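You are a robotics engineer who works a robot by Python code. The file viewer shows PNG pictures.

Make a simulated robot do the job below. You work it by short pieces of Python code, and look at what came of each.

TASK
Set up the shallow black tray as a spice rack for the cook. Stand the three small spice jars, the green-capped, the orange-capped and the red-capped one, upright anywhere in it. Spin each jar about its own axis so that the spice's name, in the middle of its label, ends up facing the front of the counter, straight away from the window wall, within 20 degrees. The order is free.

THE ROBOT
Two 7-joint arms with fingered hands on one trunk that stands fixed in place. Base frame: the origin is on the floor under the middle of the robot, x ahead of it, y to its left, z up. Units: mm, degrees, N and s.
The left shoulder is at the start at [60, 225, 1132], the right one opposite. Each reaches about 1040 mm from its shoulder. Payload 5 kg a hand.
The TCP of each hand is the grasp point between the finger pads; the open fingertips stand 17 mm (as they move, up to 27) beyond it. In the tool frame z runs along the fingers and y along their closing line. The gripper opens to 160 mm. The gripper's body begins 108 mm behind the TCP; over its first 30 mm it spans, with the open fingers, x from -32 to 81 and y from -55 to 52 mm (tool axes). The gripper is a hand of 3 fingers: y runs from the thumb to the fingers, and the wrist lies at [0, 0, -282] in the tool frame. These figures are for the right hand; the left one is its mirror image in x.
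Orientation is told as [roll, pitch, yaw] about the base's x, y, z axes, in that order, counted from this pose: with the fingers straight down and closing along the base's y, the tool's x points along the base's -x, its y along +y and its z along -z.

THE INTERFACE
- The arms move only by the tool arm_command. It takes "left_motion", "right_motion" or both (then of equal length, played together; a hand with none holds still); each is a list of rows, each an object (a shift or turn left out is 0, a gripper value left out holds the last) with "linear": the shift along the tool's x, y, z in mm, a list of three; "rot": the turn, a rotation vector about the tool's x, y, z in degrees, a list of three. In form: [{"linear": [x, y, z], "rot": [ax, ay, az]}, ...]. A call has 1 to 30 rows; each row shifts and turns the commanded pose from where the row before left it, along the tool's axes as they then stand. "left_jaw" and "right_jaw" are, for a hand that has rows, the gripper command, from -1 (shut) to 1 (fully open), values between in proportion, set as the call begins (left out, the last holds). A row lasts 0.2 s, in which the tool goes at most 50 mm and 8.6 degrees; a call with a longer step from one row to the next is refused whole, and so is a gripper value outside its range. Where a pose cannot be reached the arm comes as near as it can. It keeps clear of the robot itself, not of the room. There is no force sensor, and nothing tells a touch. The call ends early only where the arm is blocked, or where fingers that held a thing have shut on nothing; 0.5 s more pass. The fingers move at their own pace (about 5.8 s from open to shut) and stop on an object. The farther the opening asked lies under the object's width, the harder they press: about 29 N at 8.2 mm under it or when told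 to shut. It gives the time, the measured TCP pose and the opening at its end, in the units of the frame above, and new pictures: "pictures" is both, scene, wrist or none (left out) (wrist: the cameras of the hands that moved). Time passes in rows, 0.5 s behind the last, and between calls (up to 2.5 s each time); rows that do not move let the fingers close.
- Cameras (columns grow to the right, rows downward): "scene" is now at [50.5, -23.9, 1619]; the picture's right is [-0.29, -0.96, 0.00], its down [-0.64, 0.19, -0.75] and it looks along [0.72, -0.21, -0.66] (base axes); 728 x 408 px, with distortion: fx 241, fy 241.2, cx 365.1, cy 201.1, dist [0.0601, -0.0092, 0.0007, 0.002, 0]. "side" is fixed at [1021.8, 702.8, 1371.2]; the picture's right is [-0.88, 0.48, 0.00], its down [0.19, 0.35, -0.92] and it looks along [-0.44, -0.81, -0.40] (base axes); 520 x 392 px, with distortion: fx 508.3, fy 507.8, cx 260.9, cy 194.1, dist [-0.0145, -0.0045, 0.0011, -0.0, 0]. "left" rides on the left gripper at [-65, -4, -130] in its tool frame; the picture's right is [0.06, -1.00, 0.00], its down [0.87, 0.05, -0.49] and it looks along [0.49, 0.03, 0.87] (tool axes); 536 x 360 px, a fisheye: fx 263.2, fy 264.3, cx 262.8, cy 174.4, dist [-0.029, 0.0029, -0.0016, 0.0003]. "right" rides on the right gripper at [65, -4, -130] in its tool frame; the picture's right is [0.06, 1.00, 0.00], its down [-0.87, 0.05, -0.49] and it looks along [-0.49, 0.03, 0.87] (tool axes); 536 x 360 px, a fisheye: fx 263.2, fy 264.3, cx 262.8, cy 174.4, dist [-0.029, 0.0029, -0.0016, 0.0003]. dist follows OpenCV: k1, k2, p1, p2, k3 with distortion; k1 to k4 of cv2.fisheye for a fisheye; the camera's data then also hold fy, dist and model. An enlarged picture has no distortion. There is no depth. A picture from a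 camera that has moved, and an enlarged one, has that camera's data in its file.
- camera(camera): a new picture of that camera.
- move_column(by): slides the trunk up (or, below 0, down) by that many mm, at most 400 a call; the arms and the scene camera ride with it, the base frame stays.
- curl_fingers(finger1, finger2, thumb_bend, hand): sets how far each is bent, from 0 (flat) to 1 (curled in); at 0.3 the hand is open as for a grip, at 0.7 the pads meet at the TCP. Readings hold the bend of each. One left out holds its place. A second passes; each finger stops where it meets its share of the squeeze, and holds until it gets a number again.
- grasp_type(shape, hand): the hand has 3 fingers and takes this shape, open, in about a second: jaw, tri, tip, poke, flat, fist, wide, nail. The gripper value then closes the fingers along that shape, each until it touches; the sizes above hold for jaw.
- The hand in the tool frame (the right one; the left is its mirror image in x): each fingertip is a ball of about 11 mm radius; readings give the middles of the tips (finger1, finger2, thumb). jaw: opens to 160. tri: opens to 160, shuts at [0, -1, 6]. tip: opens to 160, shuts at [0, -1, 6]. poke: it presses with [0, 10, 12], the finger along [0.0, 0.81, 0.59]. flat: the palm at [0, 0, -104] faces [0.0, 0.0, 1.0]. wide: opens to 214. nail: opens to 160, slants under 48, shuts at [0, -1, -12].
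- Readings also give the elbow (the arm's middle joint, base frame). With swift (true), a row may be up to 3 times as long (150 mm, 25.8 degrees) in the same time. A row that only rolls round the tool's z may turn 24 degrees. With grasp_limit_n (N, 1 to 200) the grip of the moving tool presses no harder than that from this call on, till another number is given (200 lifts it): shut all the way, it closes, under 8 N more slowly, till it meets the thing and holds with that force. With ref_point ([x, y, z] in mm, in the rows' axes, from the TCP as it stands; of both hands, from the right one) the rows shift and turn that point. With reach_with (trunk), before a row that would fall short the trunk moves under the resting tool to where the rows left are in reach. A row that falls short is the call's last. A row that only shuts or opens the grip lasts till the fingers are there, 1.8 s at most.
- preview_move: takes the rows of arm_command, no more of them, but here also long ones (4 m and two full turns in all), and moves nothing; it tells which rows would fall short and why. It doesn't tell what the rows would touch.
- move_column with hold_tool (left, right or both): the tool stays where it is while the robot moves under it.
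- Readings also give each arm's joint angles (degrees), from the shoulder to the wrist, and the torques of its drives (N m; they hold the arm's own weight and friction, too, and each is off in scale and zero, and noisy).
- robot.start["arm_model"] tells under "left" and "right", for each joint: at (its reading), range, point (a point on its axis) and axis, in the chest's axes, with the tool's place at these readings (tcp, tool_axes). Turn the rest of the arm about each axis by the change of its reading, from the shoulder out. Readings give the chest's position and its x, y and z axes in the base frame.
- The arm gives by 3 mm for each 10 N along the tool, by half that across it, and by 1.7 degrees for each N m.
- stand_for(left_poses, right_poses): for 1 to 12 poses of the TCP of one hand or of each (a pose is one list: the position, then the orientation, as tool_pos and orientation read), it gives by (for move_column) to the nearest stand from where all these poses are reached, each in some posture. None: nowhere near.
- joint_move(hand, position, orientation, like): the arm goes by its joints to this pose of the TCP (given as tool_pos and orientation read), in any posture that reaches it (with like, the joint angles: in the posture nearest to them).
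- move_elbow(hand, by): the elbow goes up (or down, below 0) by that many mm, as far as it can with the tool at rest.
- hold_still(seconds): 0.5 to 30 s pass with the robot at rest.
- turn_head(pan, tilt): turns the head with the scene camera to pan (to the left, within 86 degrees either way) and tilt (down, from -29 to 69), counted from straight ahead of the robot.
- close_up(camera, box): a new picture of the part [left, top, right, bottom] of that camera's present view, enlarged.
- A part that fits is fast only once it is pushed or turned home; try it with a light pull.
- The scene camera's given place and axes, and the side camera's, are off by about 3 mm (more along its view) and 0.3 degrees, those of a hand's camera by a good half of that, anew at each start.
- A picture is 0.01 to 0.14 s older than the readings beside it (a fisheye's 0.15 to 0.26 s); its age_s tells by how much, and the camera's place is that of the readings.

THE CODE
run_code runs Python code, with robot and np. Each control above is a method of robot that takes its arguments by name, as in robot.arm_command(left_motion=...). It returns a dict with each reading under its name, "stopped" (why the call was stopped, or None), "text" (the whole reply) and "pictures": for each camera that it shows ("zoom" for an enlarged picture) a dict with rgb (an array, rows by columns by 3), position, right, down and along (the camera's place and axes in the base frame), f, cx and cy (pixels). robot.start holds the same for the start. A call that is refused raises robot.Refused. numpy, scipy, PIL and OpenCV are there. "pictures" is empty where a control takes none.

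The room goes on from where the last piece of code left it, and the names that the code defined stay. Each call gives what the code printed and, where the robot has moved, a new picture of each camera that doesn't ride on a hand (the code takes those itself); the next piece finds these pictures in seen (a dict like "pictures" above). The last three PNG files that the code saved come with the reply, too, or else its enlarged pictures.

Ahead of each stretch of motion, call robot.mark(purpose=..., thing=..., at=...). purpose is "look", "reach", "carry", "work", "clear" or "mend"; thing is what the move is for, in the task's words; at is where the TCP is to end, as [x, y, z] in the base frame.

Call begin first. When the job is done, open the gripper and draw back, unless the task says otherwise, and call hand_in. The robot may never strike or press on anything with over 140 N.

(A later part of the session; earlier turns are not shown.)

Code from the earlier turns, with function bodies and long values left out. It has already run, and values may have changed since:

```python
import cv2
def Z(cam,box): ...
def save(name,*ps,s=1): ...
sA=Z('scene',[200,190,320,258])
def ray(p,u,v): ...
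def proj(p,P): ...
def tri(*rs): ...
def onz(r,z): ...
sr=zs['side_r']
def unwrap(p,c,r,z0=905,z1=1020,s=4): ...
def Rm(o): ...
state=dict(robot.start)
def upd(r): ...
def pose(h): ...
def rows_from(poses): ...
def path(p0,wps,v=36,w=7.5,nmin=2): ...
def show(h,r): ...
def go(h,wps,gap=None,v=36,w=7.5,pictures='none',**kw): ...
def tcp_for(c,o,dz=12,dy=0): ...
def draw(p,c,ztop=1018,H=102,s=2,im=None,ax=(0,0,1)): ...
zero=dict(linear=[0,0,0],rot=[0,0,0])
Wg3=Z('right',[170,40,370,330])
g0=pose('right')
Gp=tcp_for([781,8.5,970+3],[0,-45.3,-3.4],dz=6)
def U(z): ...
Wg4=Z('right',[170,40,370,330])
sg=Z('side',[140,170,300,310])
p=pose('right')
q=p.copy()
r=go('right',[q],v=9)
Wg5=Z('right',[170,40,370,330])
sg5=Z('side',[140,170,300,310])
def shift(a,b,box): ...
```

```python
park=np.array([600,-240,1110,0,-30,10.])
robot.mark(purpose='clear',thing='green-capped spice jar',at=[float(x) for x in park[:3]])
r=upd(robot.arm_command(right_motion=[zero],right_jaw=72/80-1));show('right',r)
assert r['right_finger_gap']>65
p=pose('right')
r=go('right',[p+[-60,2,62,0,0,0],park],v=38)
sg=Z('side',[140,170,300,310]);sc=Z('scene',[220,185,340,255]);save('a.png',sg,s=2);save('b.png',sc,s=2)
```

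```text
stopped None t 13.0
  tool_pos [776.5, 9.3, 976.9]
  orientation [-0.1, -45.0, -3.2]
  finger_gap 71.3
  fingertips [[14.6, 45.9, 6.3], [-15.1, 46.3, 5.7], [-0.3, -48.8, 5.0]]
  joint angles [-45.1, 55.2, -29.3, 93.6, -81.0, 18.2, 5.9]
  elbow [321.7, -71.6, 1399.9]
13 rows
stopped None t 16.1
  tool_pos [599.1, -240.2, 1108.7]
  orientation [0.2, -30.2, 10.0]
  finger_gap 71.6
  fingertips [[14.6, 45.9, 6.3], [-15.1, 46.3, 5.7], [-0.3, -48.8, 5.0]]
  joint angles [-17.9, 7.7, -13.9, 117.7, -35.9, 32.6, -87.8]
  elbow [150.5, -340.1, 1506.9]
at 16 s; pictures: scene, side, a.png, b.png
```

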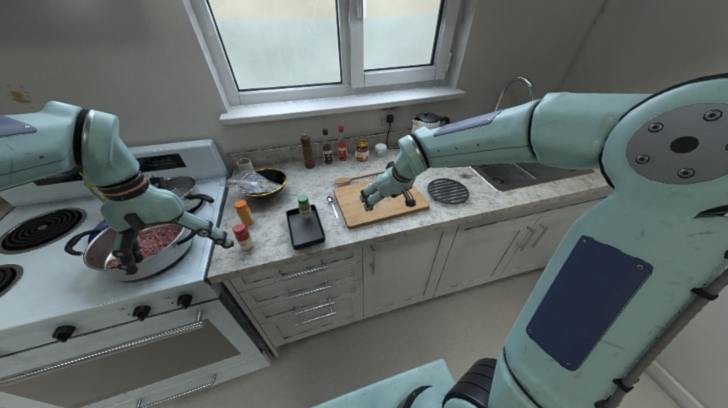

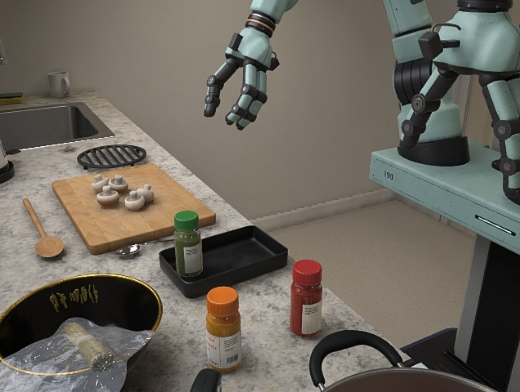

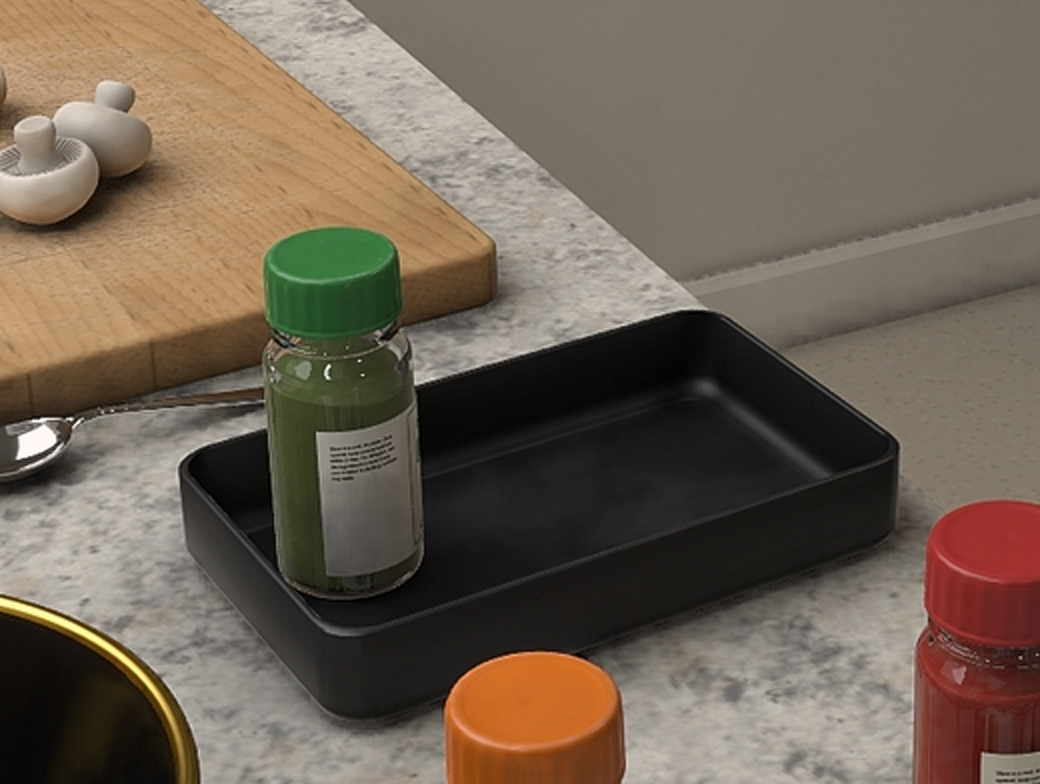

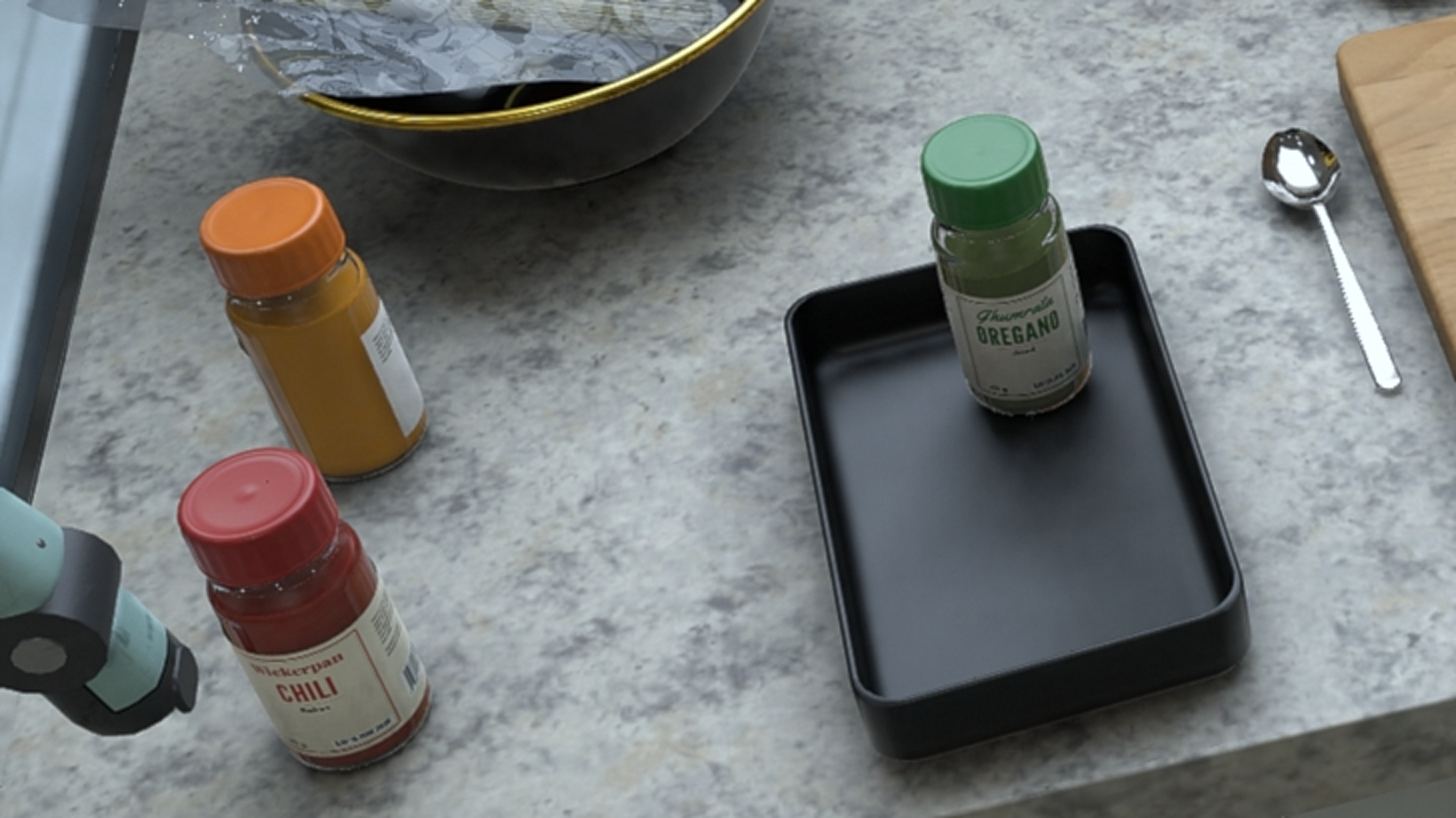

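```python
print(tri(ray(sg,331/2,254/2),ray(sc,981/2,150/2)))
Rg=tcp_for([693,225,1011],[0,-5,-18],dz=5.5,dy=1)
robot.mark(purpose='reach',thing='red-capped spice jar',at=[float(x) for x in Rg[:3]])
r=go('left',[Rg+[-14,3,58,0,0,0]],gap=72,v=20)
W2=robot.camera(camera='left')['pictures']['left'];W2z=Z('left',[180,60,350,230])
save('a.png',W2,s=2);save('b.png',draw(W2z,[693,225],1020.5))
```

```text
(array([ 779.7,    5.7, 1020. ]), [1.8, 1.8])
12 rows
stopped None t 18.8
  tool_pos [677.3, 226.6, 1075.6]
  orientation [-0.3, -4.8, -17.7]
  finger_gap 71.7
  fingertips [[-15.1, 46.3, 7.3], [14.9, 45.4, 7.3], [0.3, -49.6, 4.8]]
  joint angles [-6.0, 33.9, 0.8, 78.4, -43.3, 78.7, 64.1]
  elbow [313.9, 306.5, 1434.5]
at 19 s; pictures: scene, side, a.png, b.png
```

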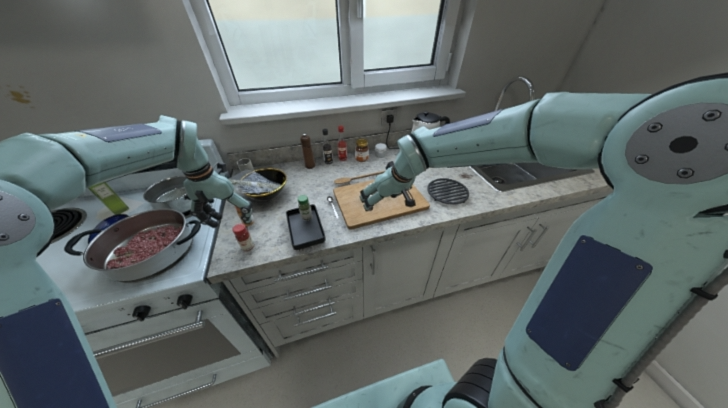

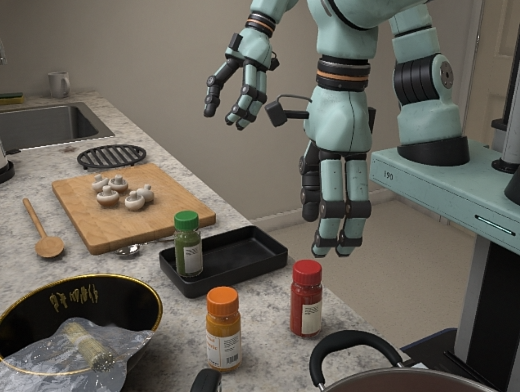

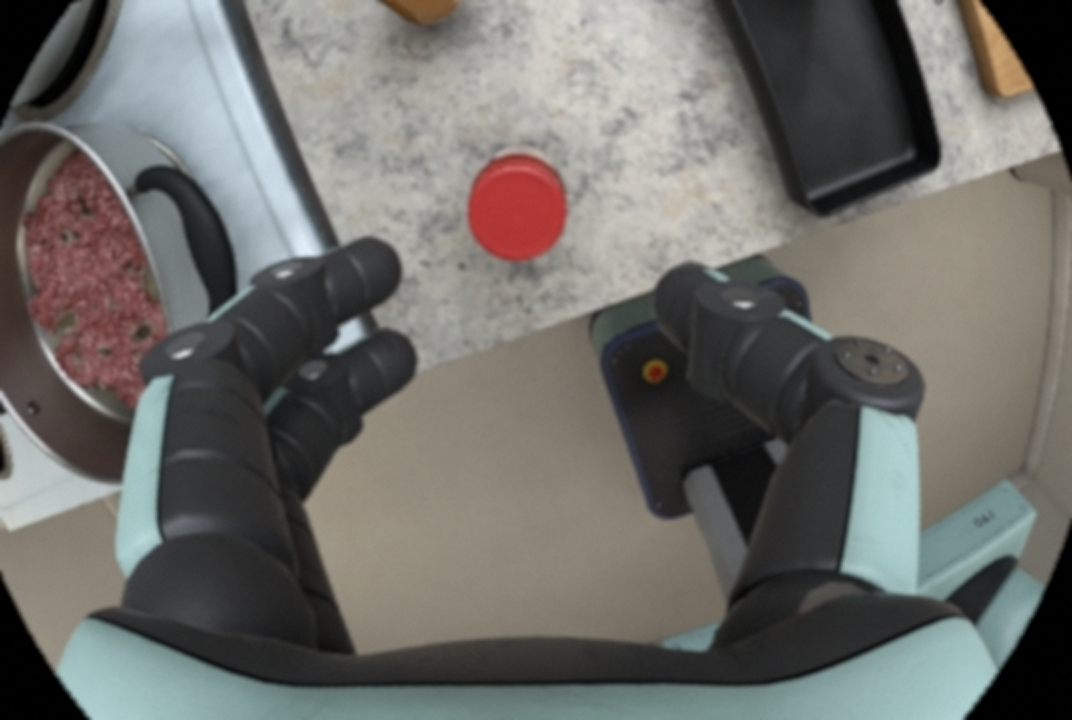

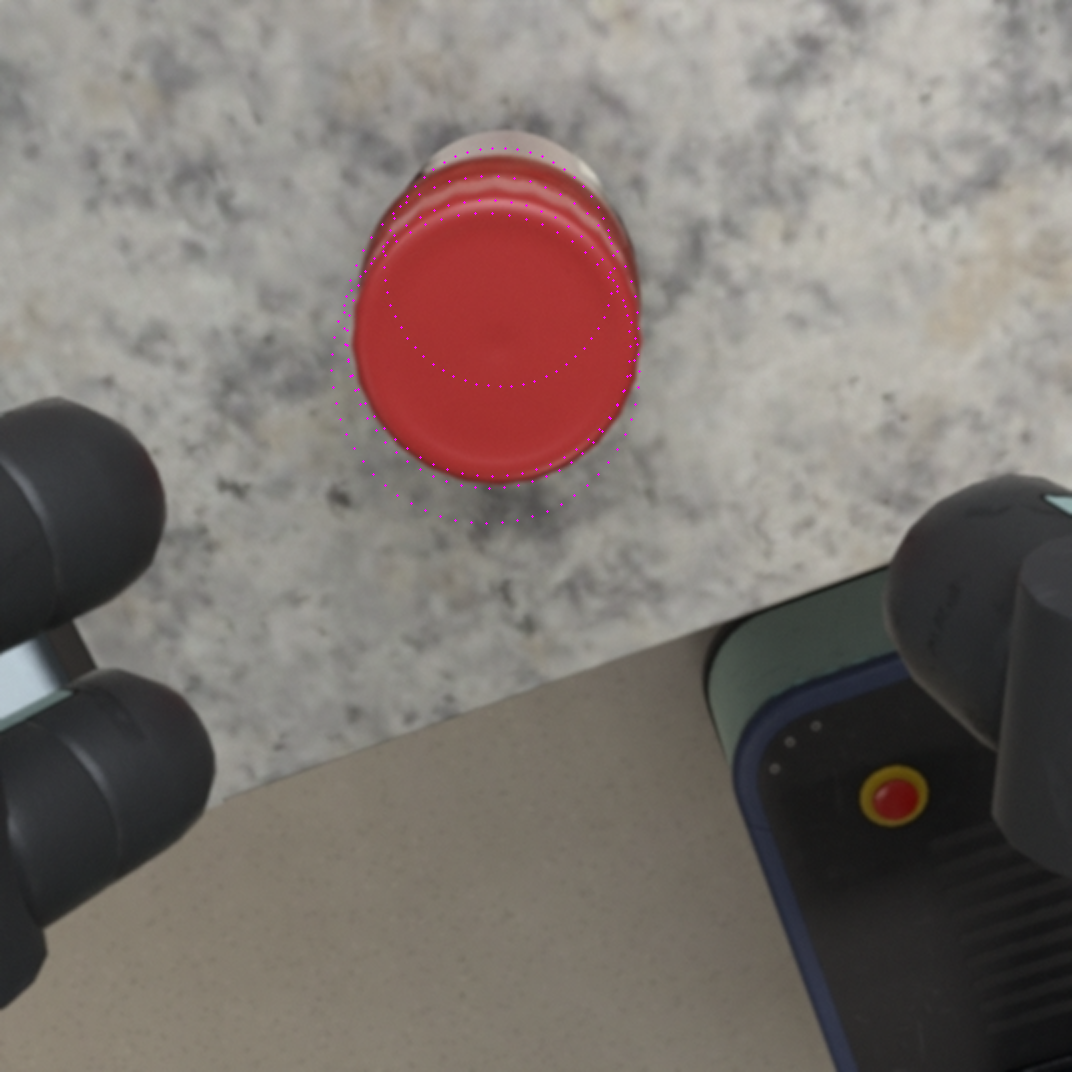

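```python
rr=robot.close_up(camera='left',box=[180,60,350,230]);W2z=rr['pictures']['zoom'];print(rr['text'])
def tips(h):
    p=pose(h);return p[:3]+np.array(state[h+'_fingertips'])@Rm(p[3:]).T
def drawtips(p,h,im,s=2):
    for t in tips(h):
        u,v=(proj(p,t)[0]+.5)*s-.5;rad=11*p['f']/((t-p['position'])@p['along'])*s
        cv2.circle(im,(int(u),int(v)),int(rad),(0,255,255),1)
    return im
save('a.png',drawtips(W2z,'left',draw(W2z,[693,225],1020.5)))
s6=Z('side',[240,190,400,345]);save('b.png',drawtips(s6,'left',draw(s6,[693,225],1020.5)))
s7=Z('scene',[170,180,290,260]);save('c.png',drawtips(s7,'left',draw(s7,[693,225],1020.5)))
print(tri(ray(W2z,497/2,340/2),ray(sr,(1403-936)/1.8,121/1.8)),tri(ray(W2z,497/2,340/2),ray(sA,235.5,223.5)))
```

```text
2.81 times; it has an f, cx and cy of its own
(array([ 693.8,  223.3, 1016.3]), [2.4, 2.4]) (array([ 695.9,  221.7, 1015. ]), [0.6, 0.6])
at 19 s; pictures: a.png, b.png, c.png
```

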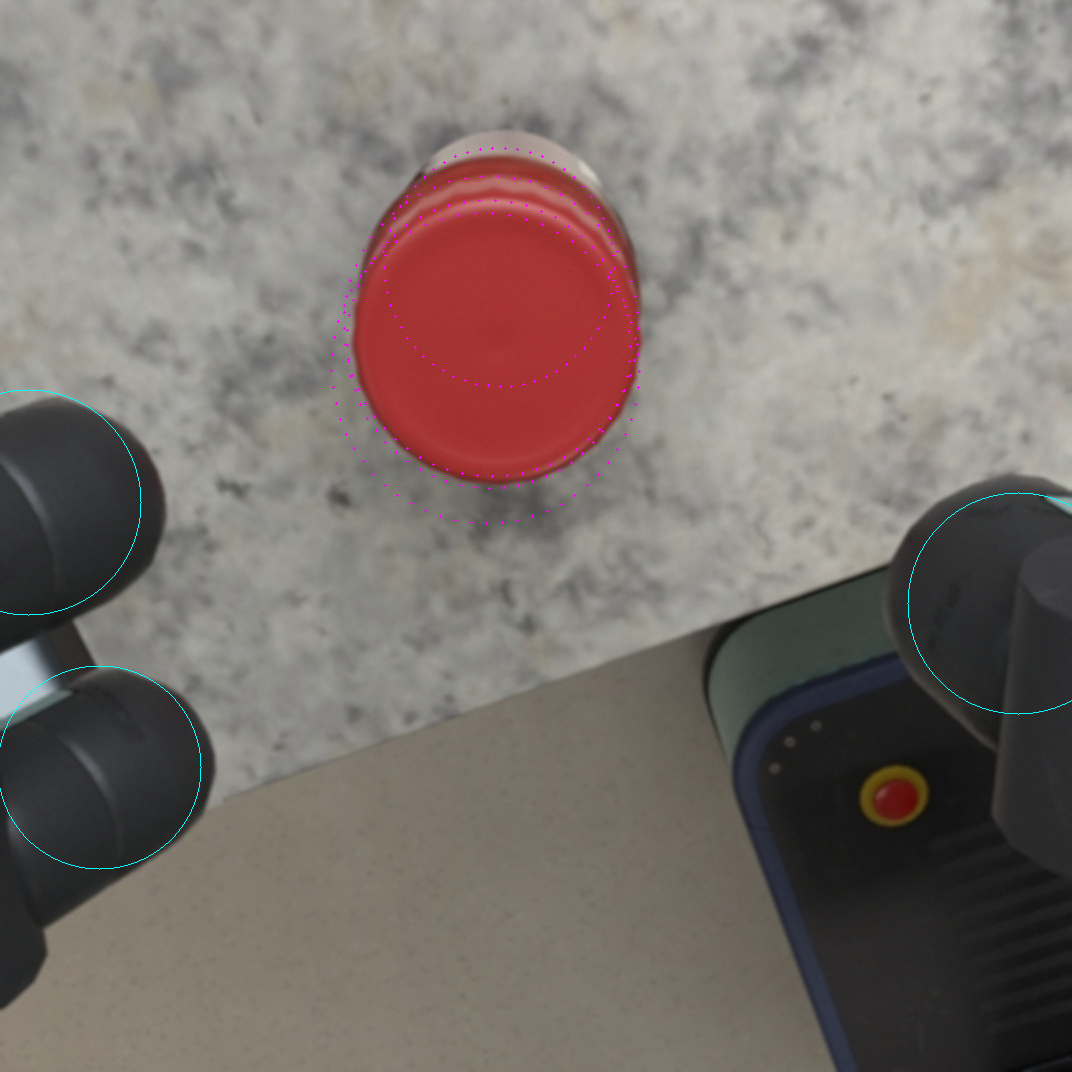

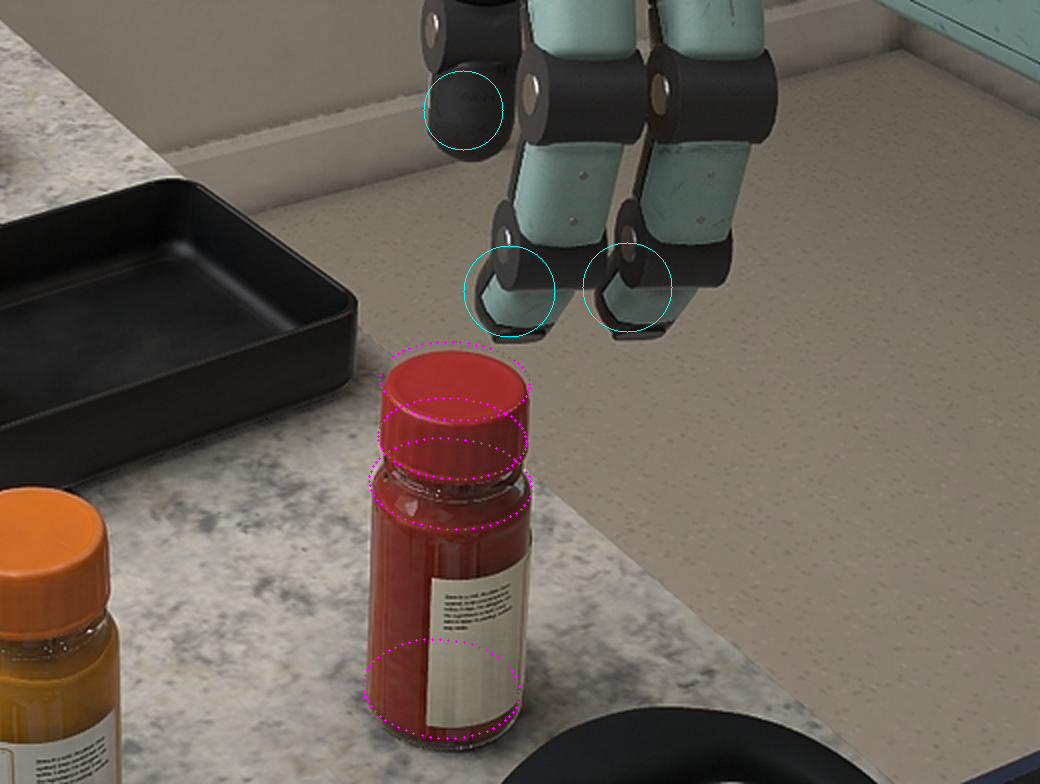

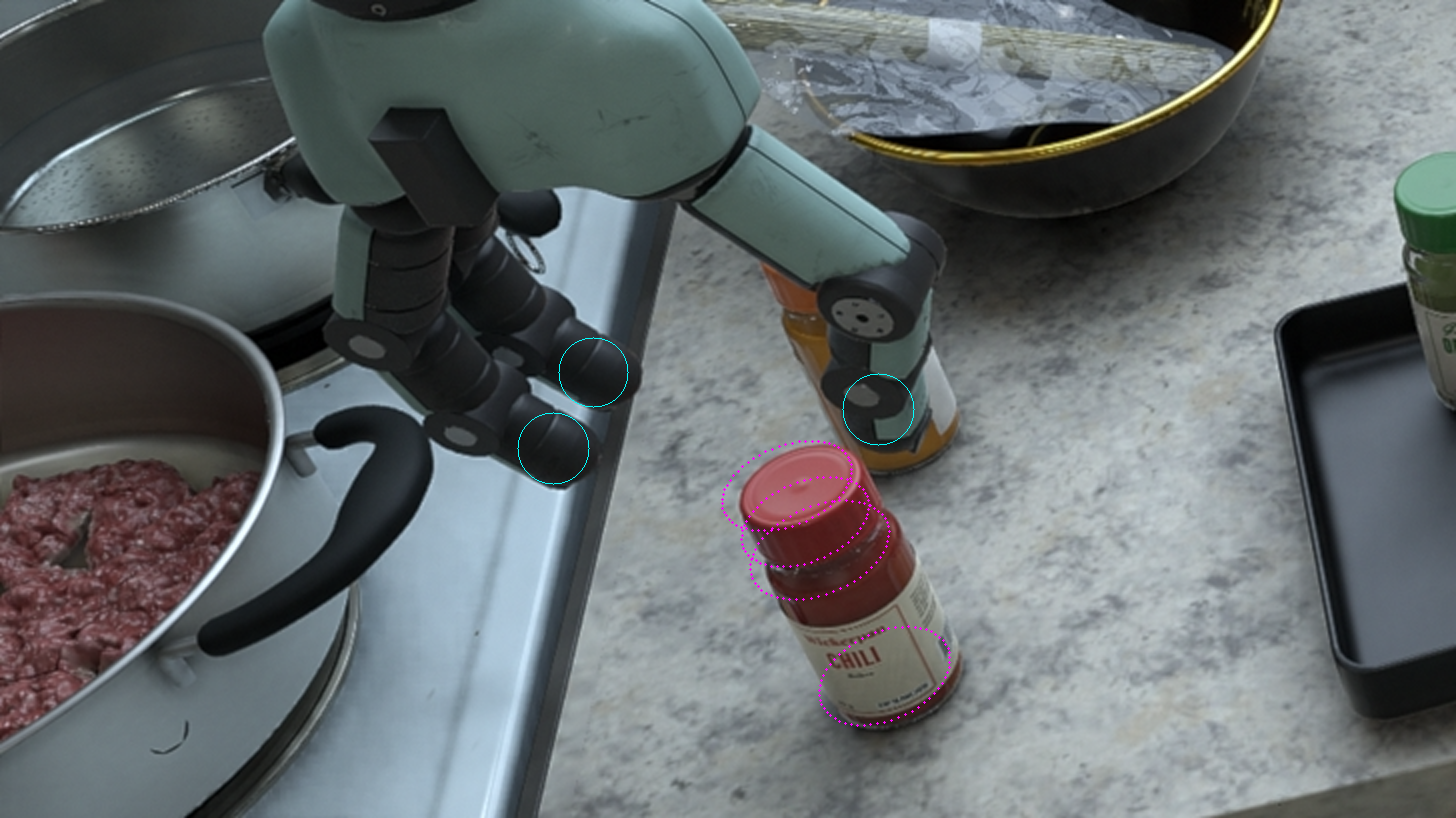

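```python
Rg=tcp_for([695.5,223,1008.5],[0,-5,-18],dz=6,dy=0.5)
r=go('left',[Rg+[-3,0.5,28,0,0,0],Rg],v=20)
W3=Z('left',[170,70,360,260]);s8=Z('side',[240,190,400,345])
save('a.png',drawtips(W3,'left',draw(W3,[695.5,223],1018)));save('b.png',s8,s=2)
```

```text
6 rows
stopped None t 20.4
  tool_pos [695.9, 223.0, 1014.0]
  orientation [0.3, -5.1, -18.2]
  finger_gap 71.7
  fingertips [[-15.1, 46.3, 7.3], [14.9, 45.4, 7.3], [0.3, -49.6, 4.8]]
  joint angles [-4.6, 38.9, 0.4, 79.4, -41.9, 70.6, 67.3]
  elbow [341.6, 299.7, 1409.0]
at 20 s; pictures: scene, side, a.png, b.png
```

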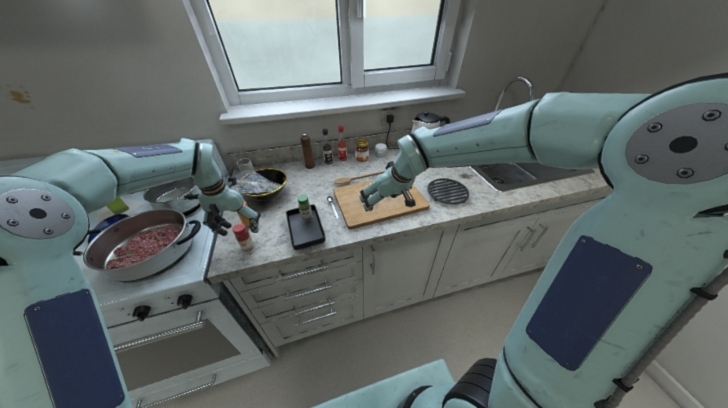

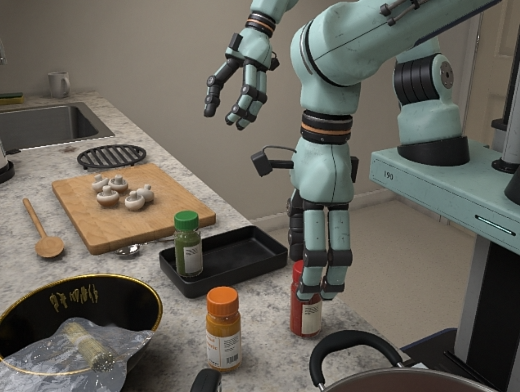

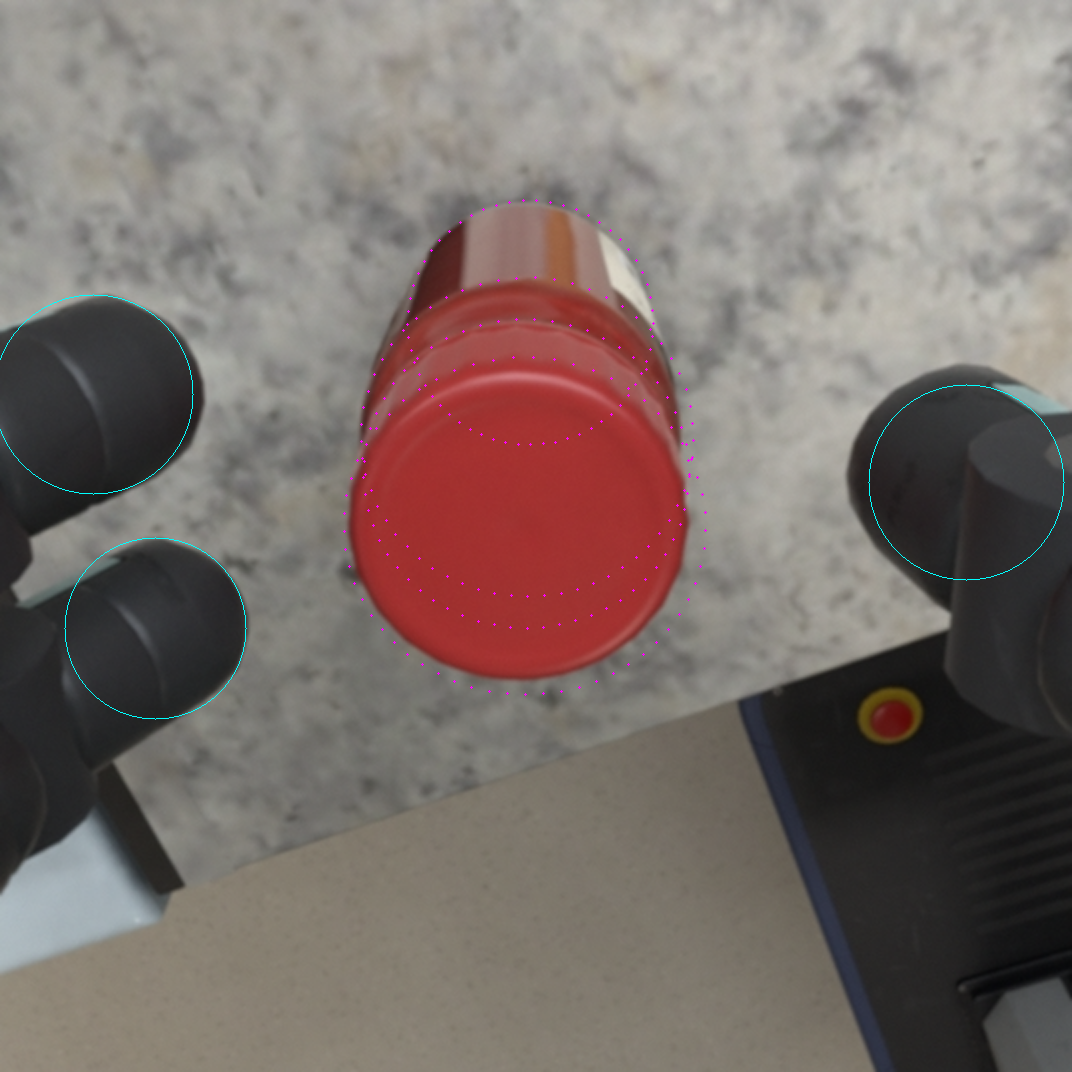

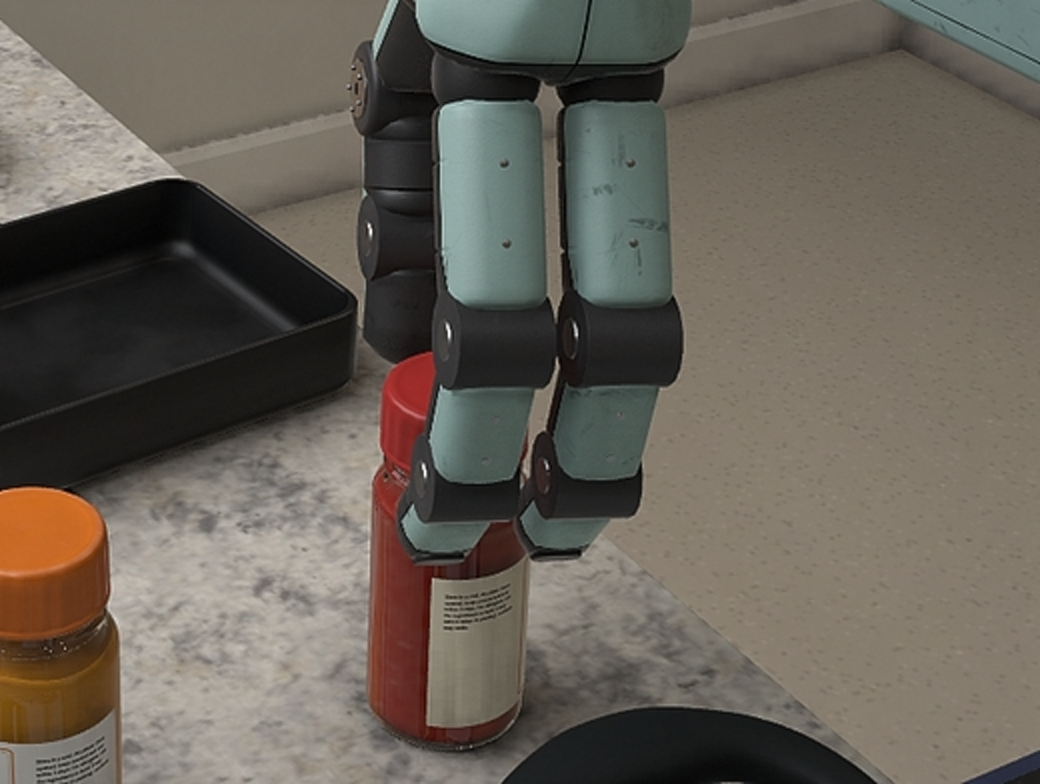

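```python
r=upd(robot.arm_command(left_motion=[zero],left_jaw=-1,grasp_limit_n=12));show('left',r)
W4=Z('left',[170,70,360,260]);s9=Z('side',[240,190,400,345]);c9=Z('scene',[190,200,290,260])
save('a.png',W3,W4,s=1.5);save('b.png',s9,s=2);save('c.png',c9,s=2)
```

```text
stopped None t 22.6
  tool_pos [693.7, 222.5, 1013.6]
  orientation [0.3, -5.1, -18.2]
  finger_gap 29.2
  fingertips [[-14.6, 24.1, 5.4], [14.8, 24.7, 6.0], [0.0, -27.2, 5.3]]
  joint angles [-4.6, 38.9, 0.4, 79.5, -41.9, 70.5, 67.4]
  elbow [341.6, 299.7, 1409.0]
at 23 s; pictures: scene, side, a.png, b.png, c.png
```

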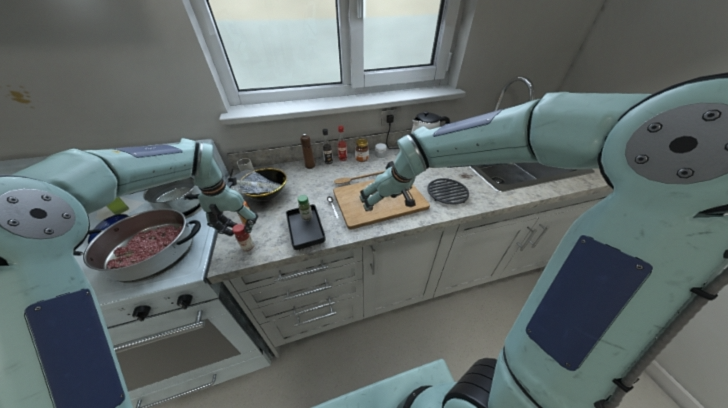

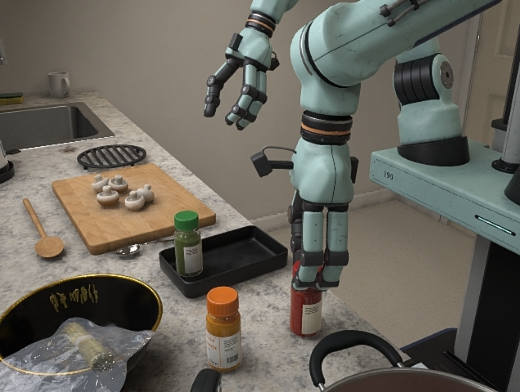

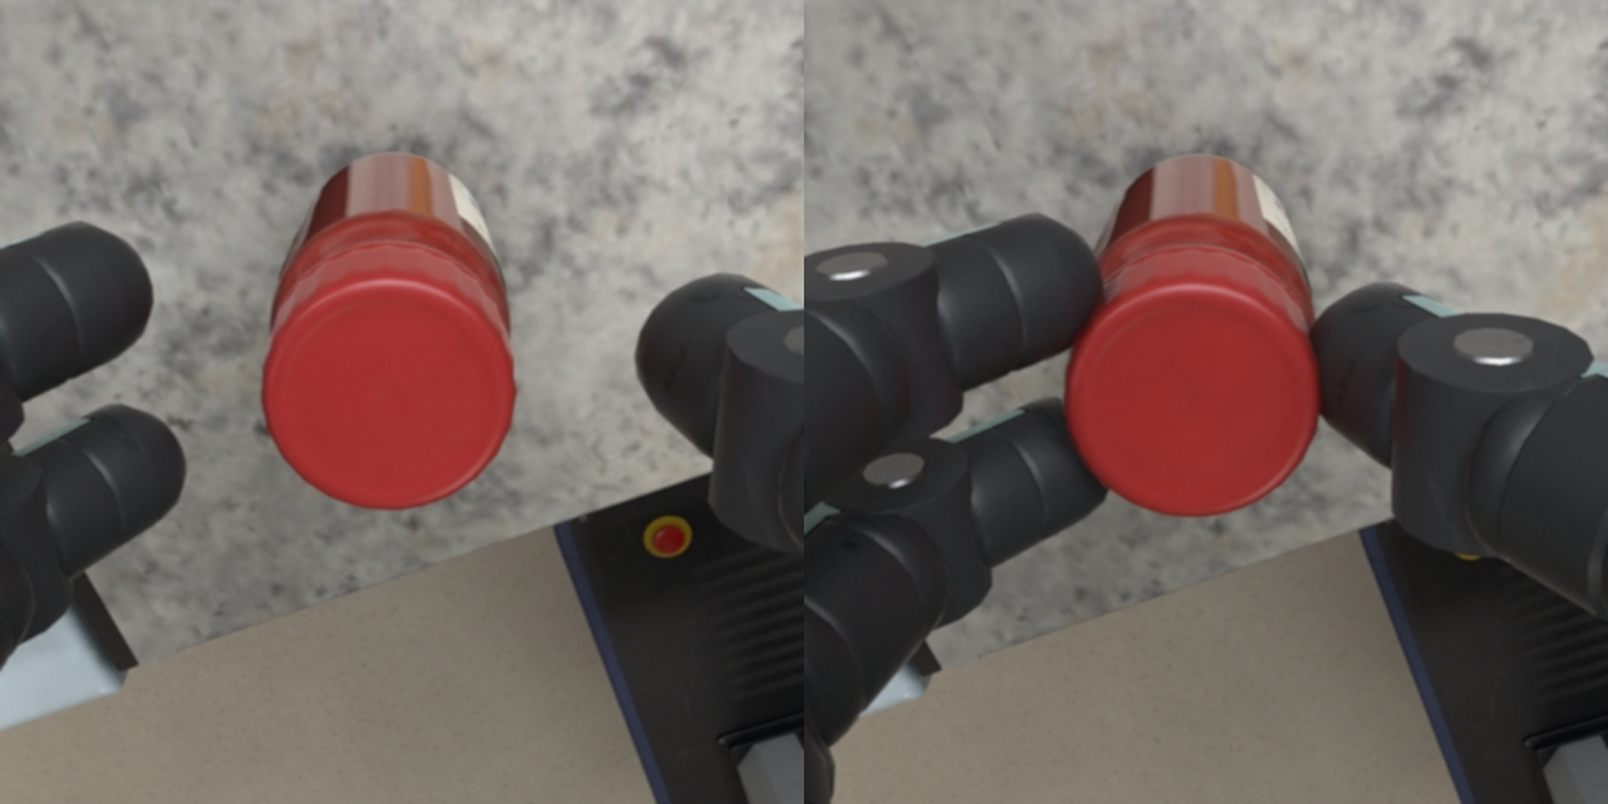

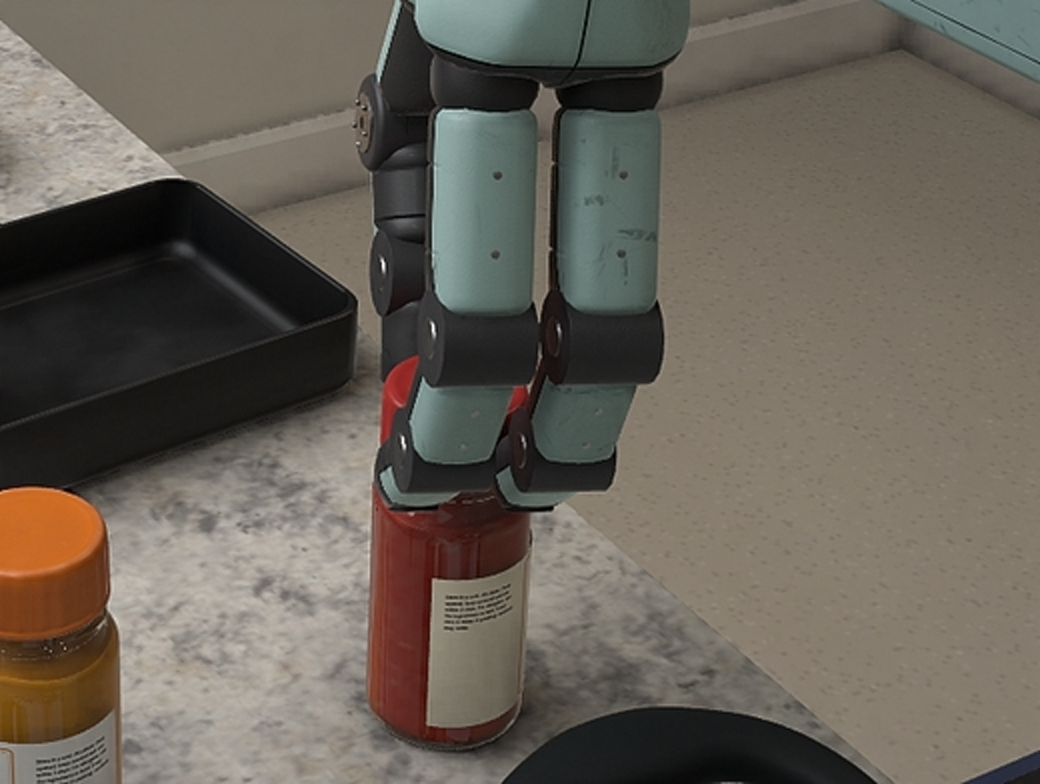

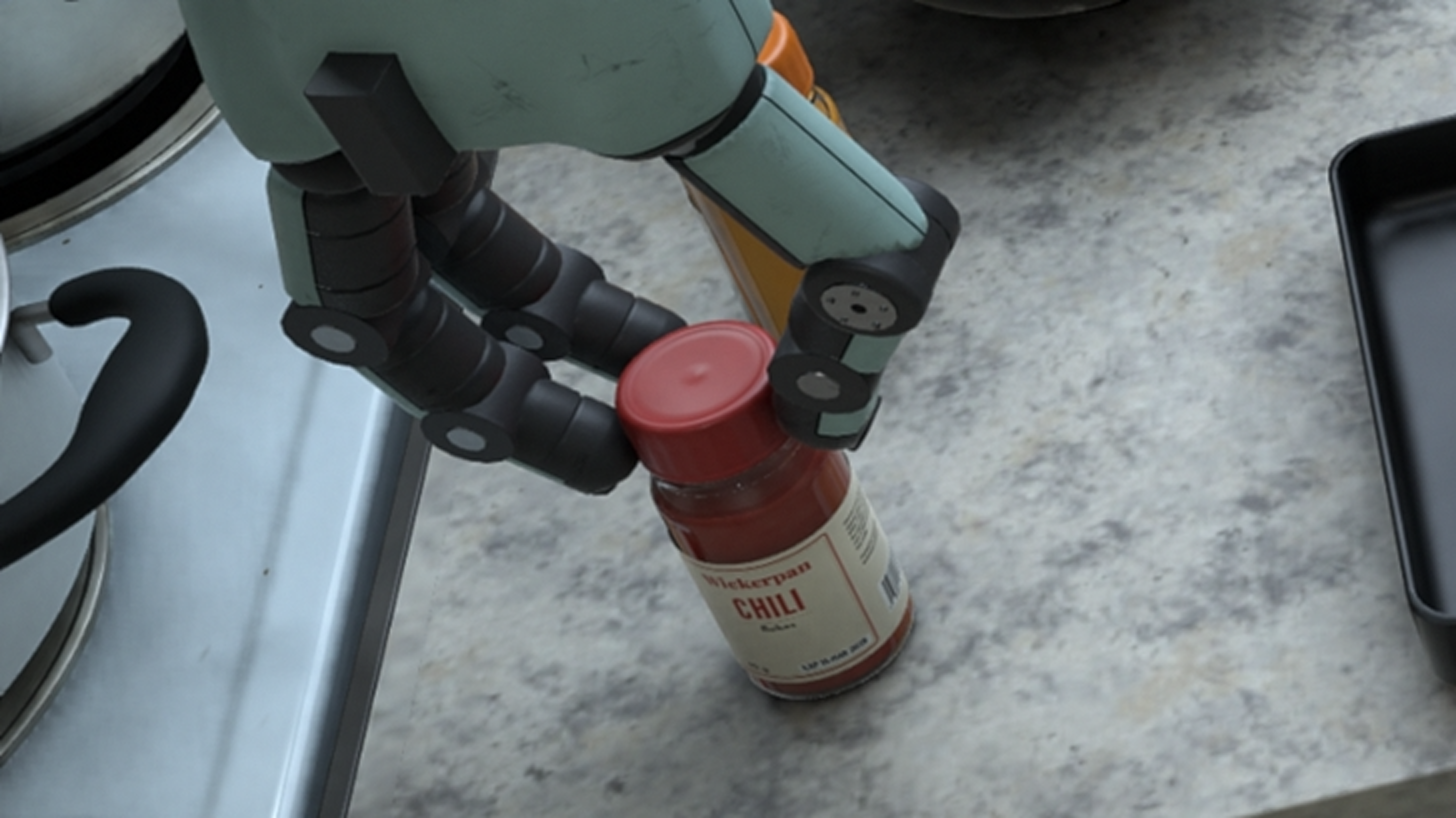

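```python
r0=pose('left')
Rp=tcp_for([723,21,1008.5],[0.3,-5.1,-14.2],dz=6,dy=0.5);Rp[2]=r0[2]+3
robot.mark(purpose='carry',thing='red-capped spice jar',at=[float(x) for x in Rp[:3]])
r=go('left',[r0+U(34)+(Rp-r0)*.05,r0+(Rp-r0)*.6+U(56),Rp+U(40)-(Rp-r0)*.03,Rp+U(12)],v=27)
W5=Z('left',[170,70,360,260]);s10=Z('side',[140,170,300,310]);c10=Z('scene',[250,185,370,255])
save('a.png',W4,W5,s=1.5);save('b.png',s10,s=2);save('c.png',c10,s=2);print(r['left_joint torques'])
```

```text
12 rows
stopped None t 25.4
  tool_pos [722.4, 21.2, 1027.6]
  orientation [0.1, -5.2, -14.5]
  finger_gap 29.3
  fingertips [[-14.6, 24.1, 5.4], [14.8, 24.7, 6.0], [0.0, -27.2, 5.3]]
  joint angles [-20.9, 53.3, 0.5, 60.9, -44.7, 82.0, 80.5]
  elbow [381.1, 177.8, 1368.6]
[-10.86, -28.42, 3.3, -9.34, 0.22, -0.09, 0.04]
at 26 s; pictures: scene, side, a.png, b.png, c.png
```

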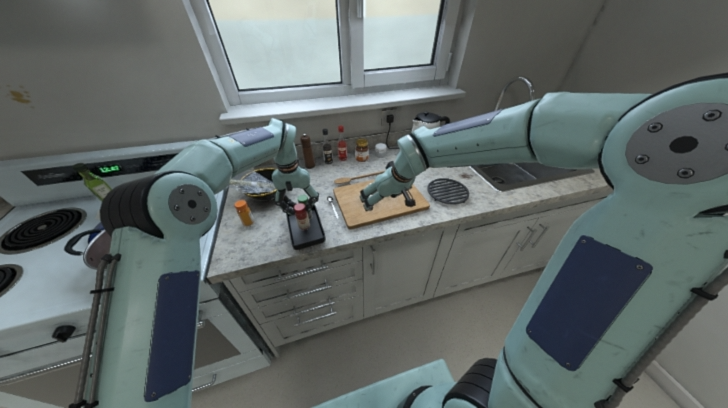

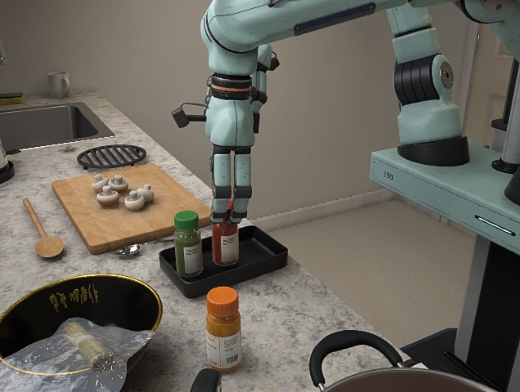

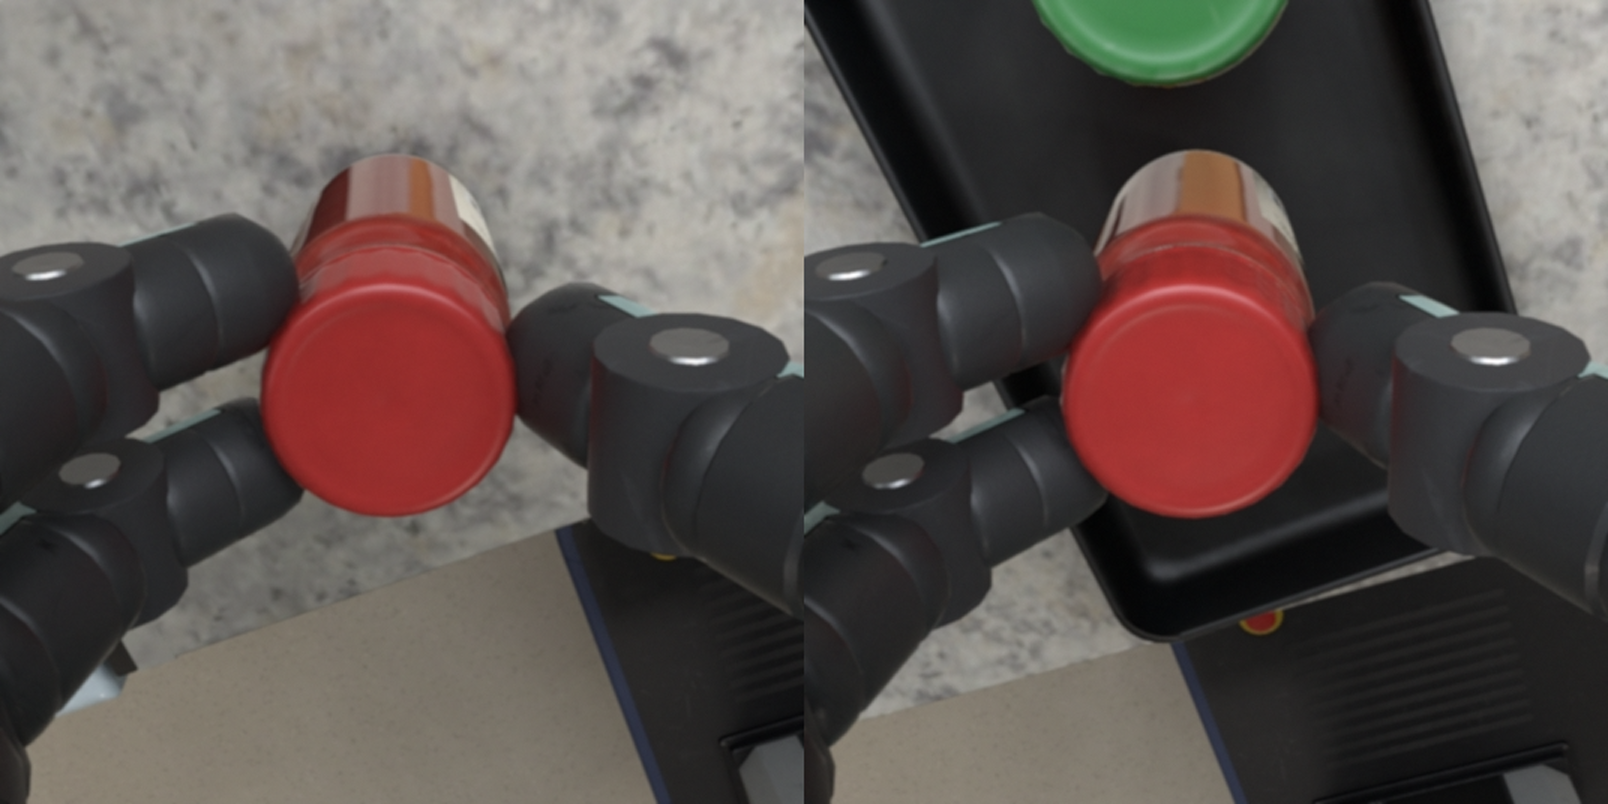

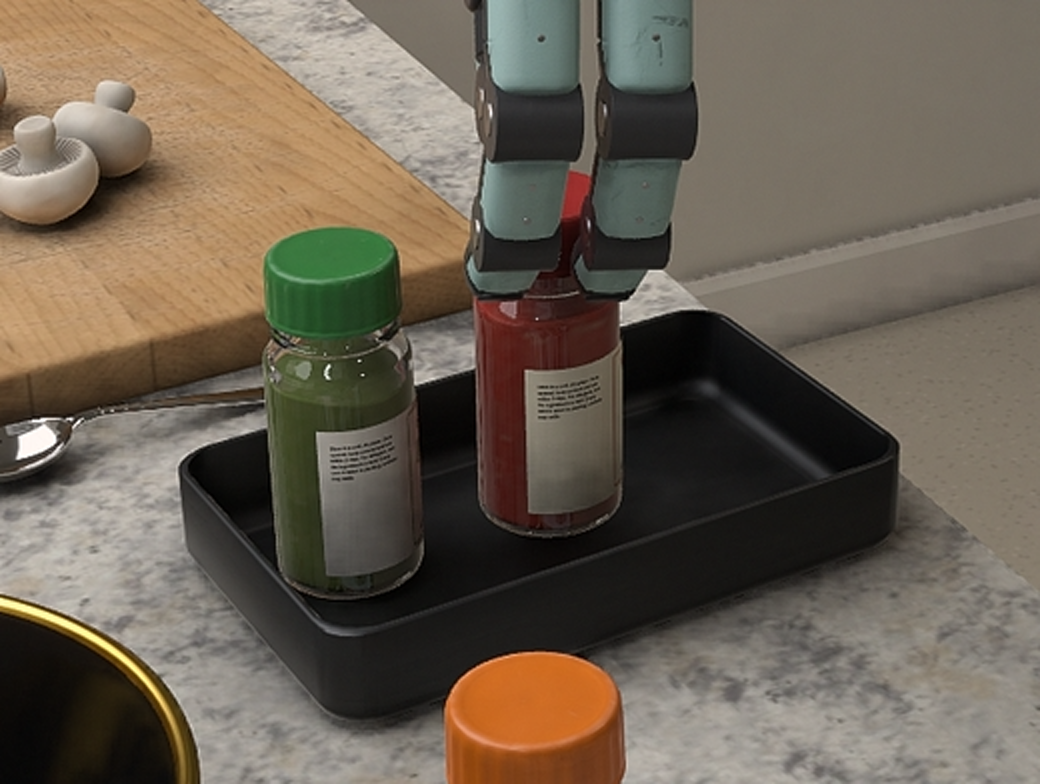

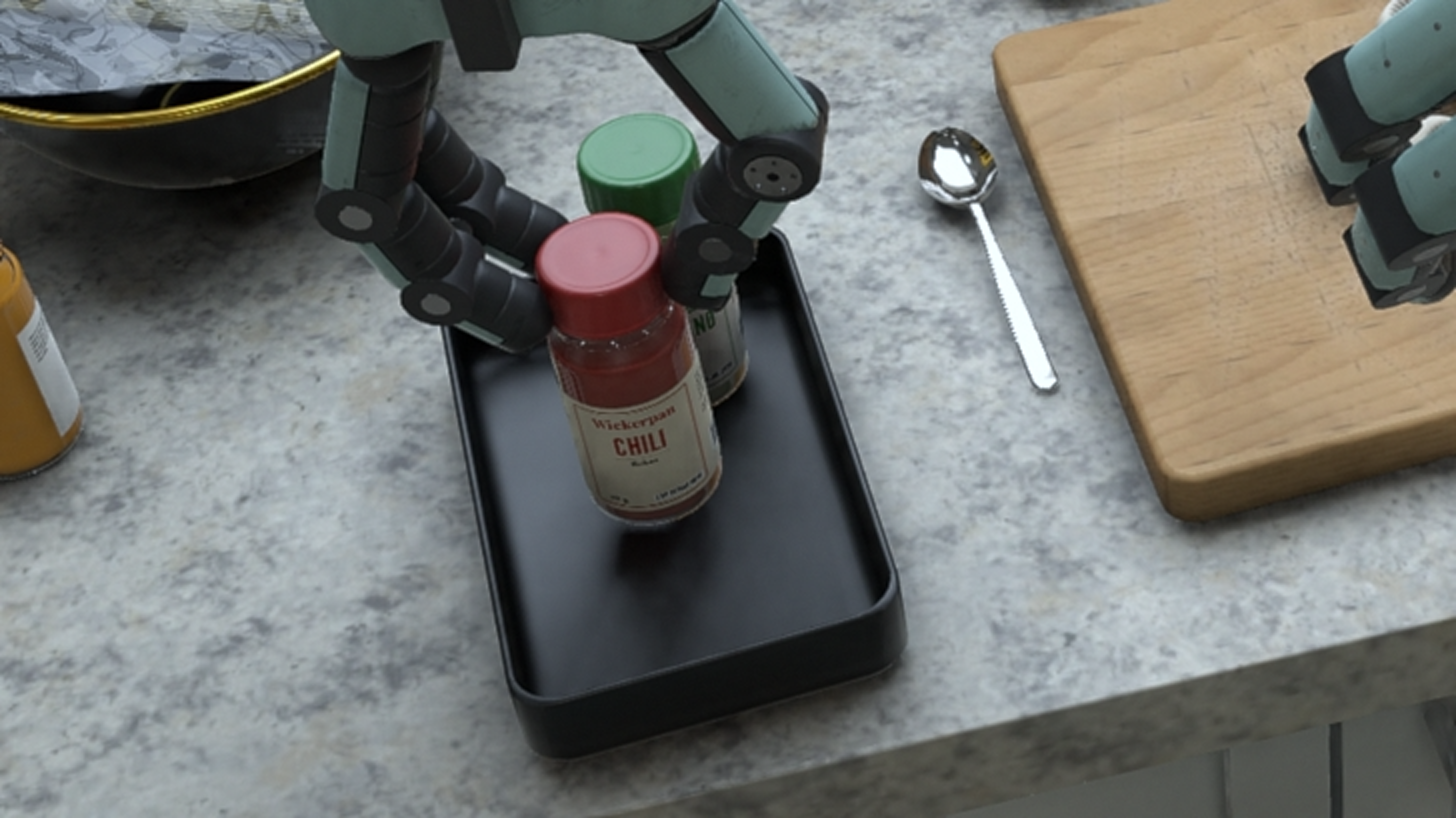

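```python
p=pose('left');q=p+[1.5,0,-12.5,0,0,0]
r=go('left',[q],v=9);print(r['left_joint torques'])
W6=Z('left',[170,70,360,260]);s11=Z('side',[140,170,300,310]);c11=Z('scene',[250,185,370,255])
print(shift(s10,s11,(250,180,308,262)),proj(s10,[[723,21,950],[724.5,21,950-12.5]]))
save('b.png',s11,s=2);save('c.png',c11,s=2)
```

```text
4 rows
stopped None t 26.8
  tool_pos [724.9, 21.4, 1017.3]
  orientation [0.1, -5.3, -14.5]
  finger_gap 29.3
  fingertips [[-14.6, 24.1, 5.4], [14.8, 24.7, 6.0], [0.0, -27.2, 5.3]]
  joint angles [-20.6, 54.0, 0.5, 61.2, -44.3, 80.5, 81.2]
  elbow [386.2, 176.5, 1367.4]
[-10.49, -27.77, 2.71, -8.37, 0.13, 0.11, -0.02]
(-3.0, 17.5, 0.96) [[268.81307095 220.50485618]
 [267.15262101 239.30002936]]
at 27 s; pictures: scene, side, b.png, c.png
```

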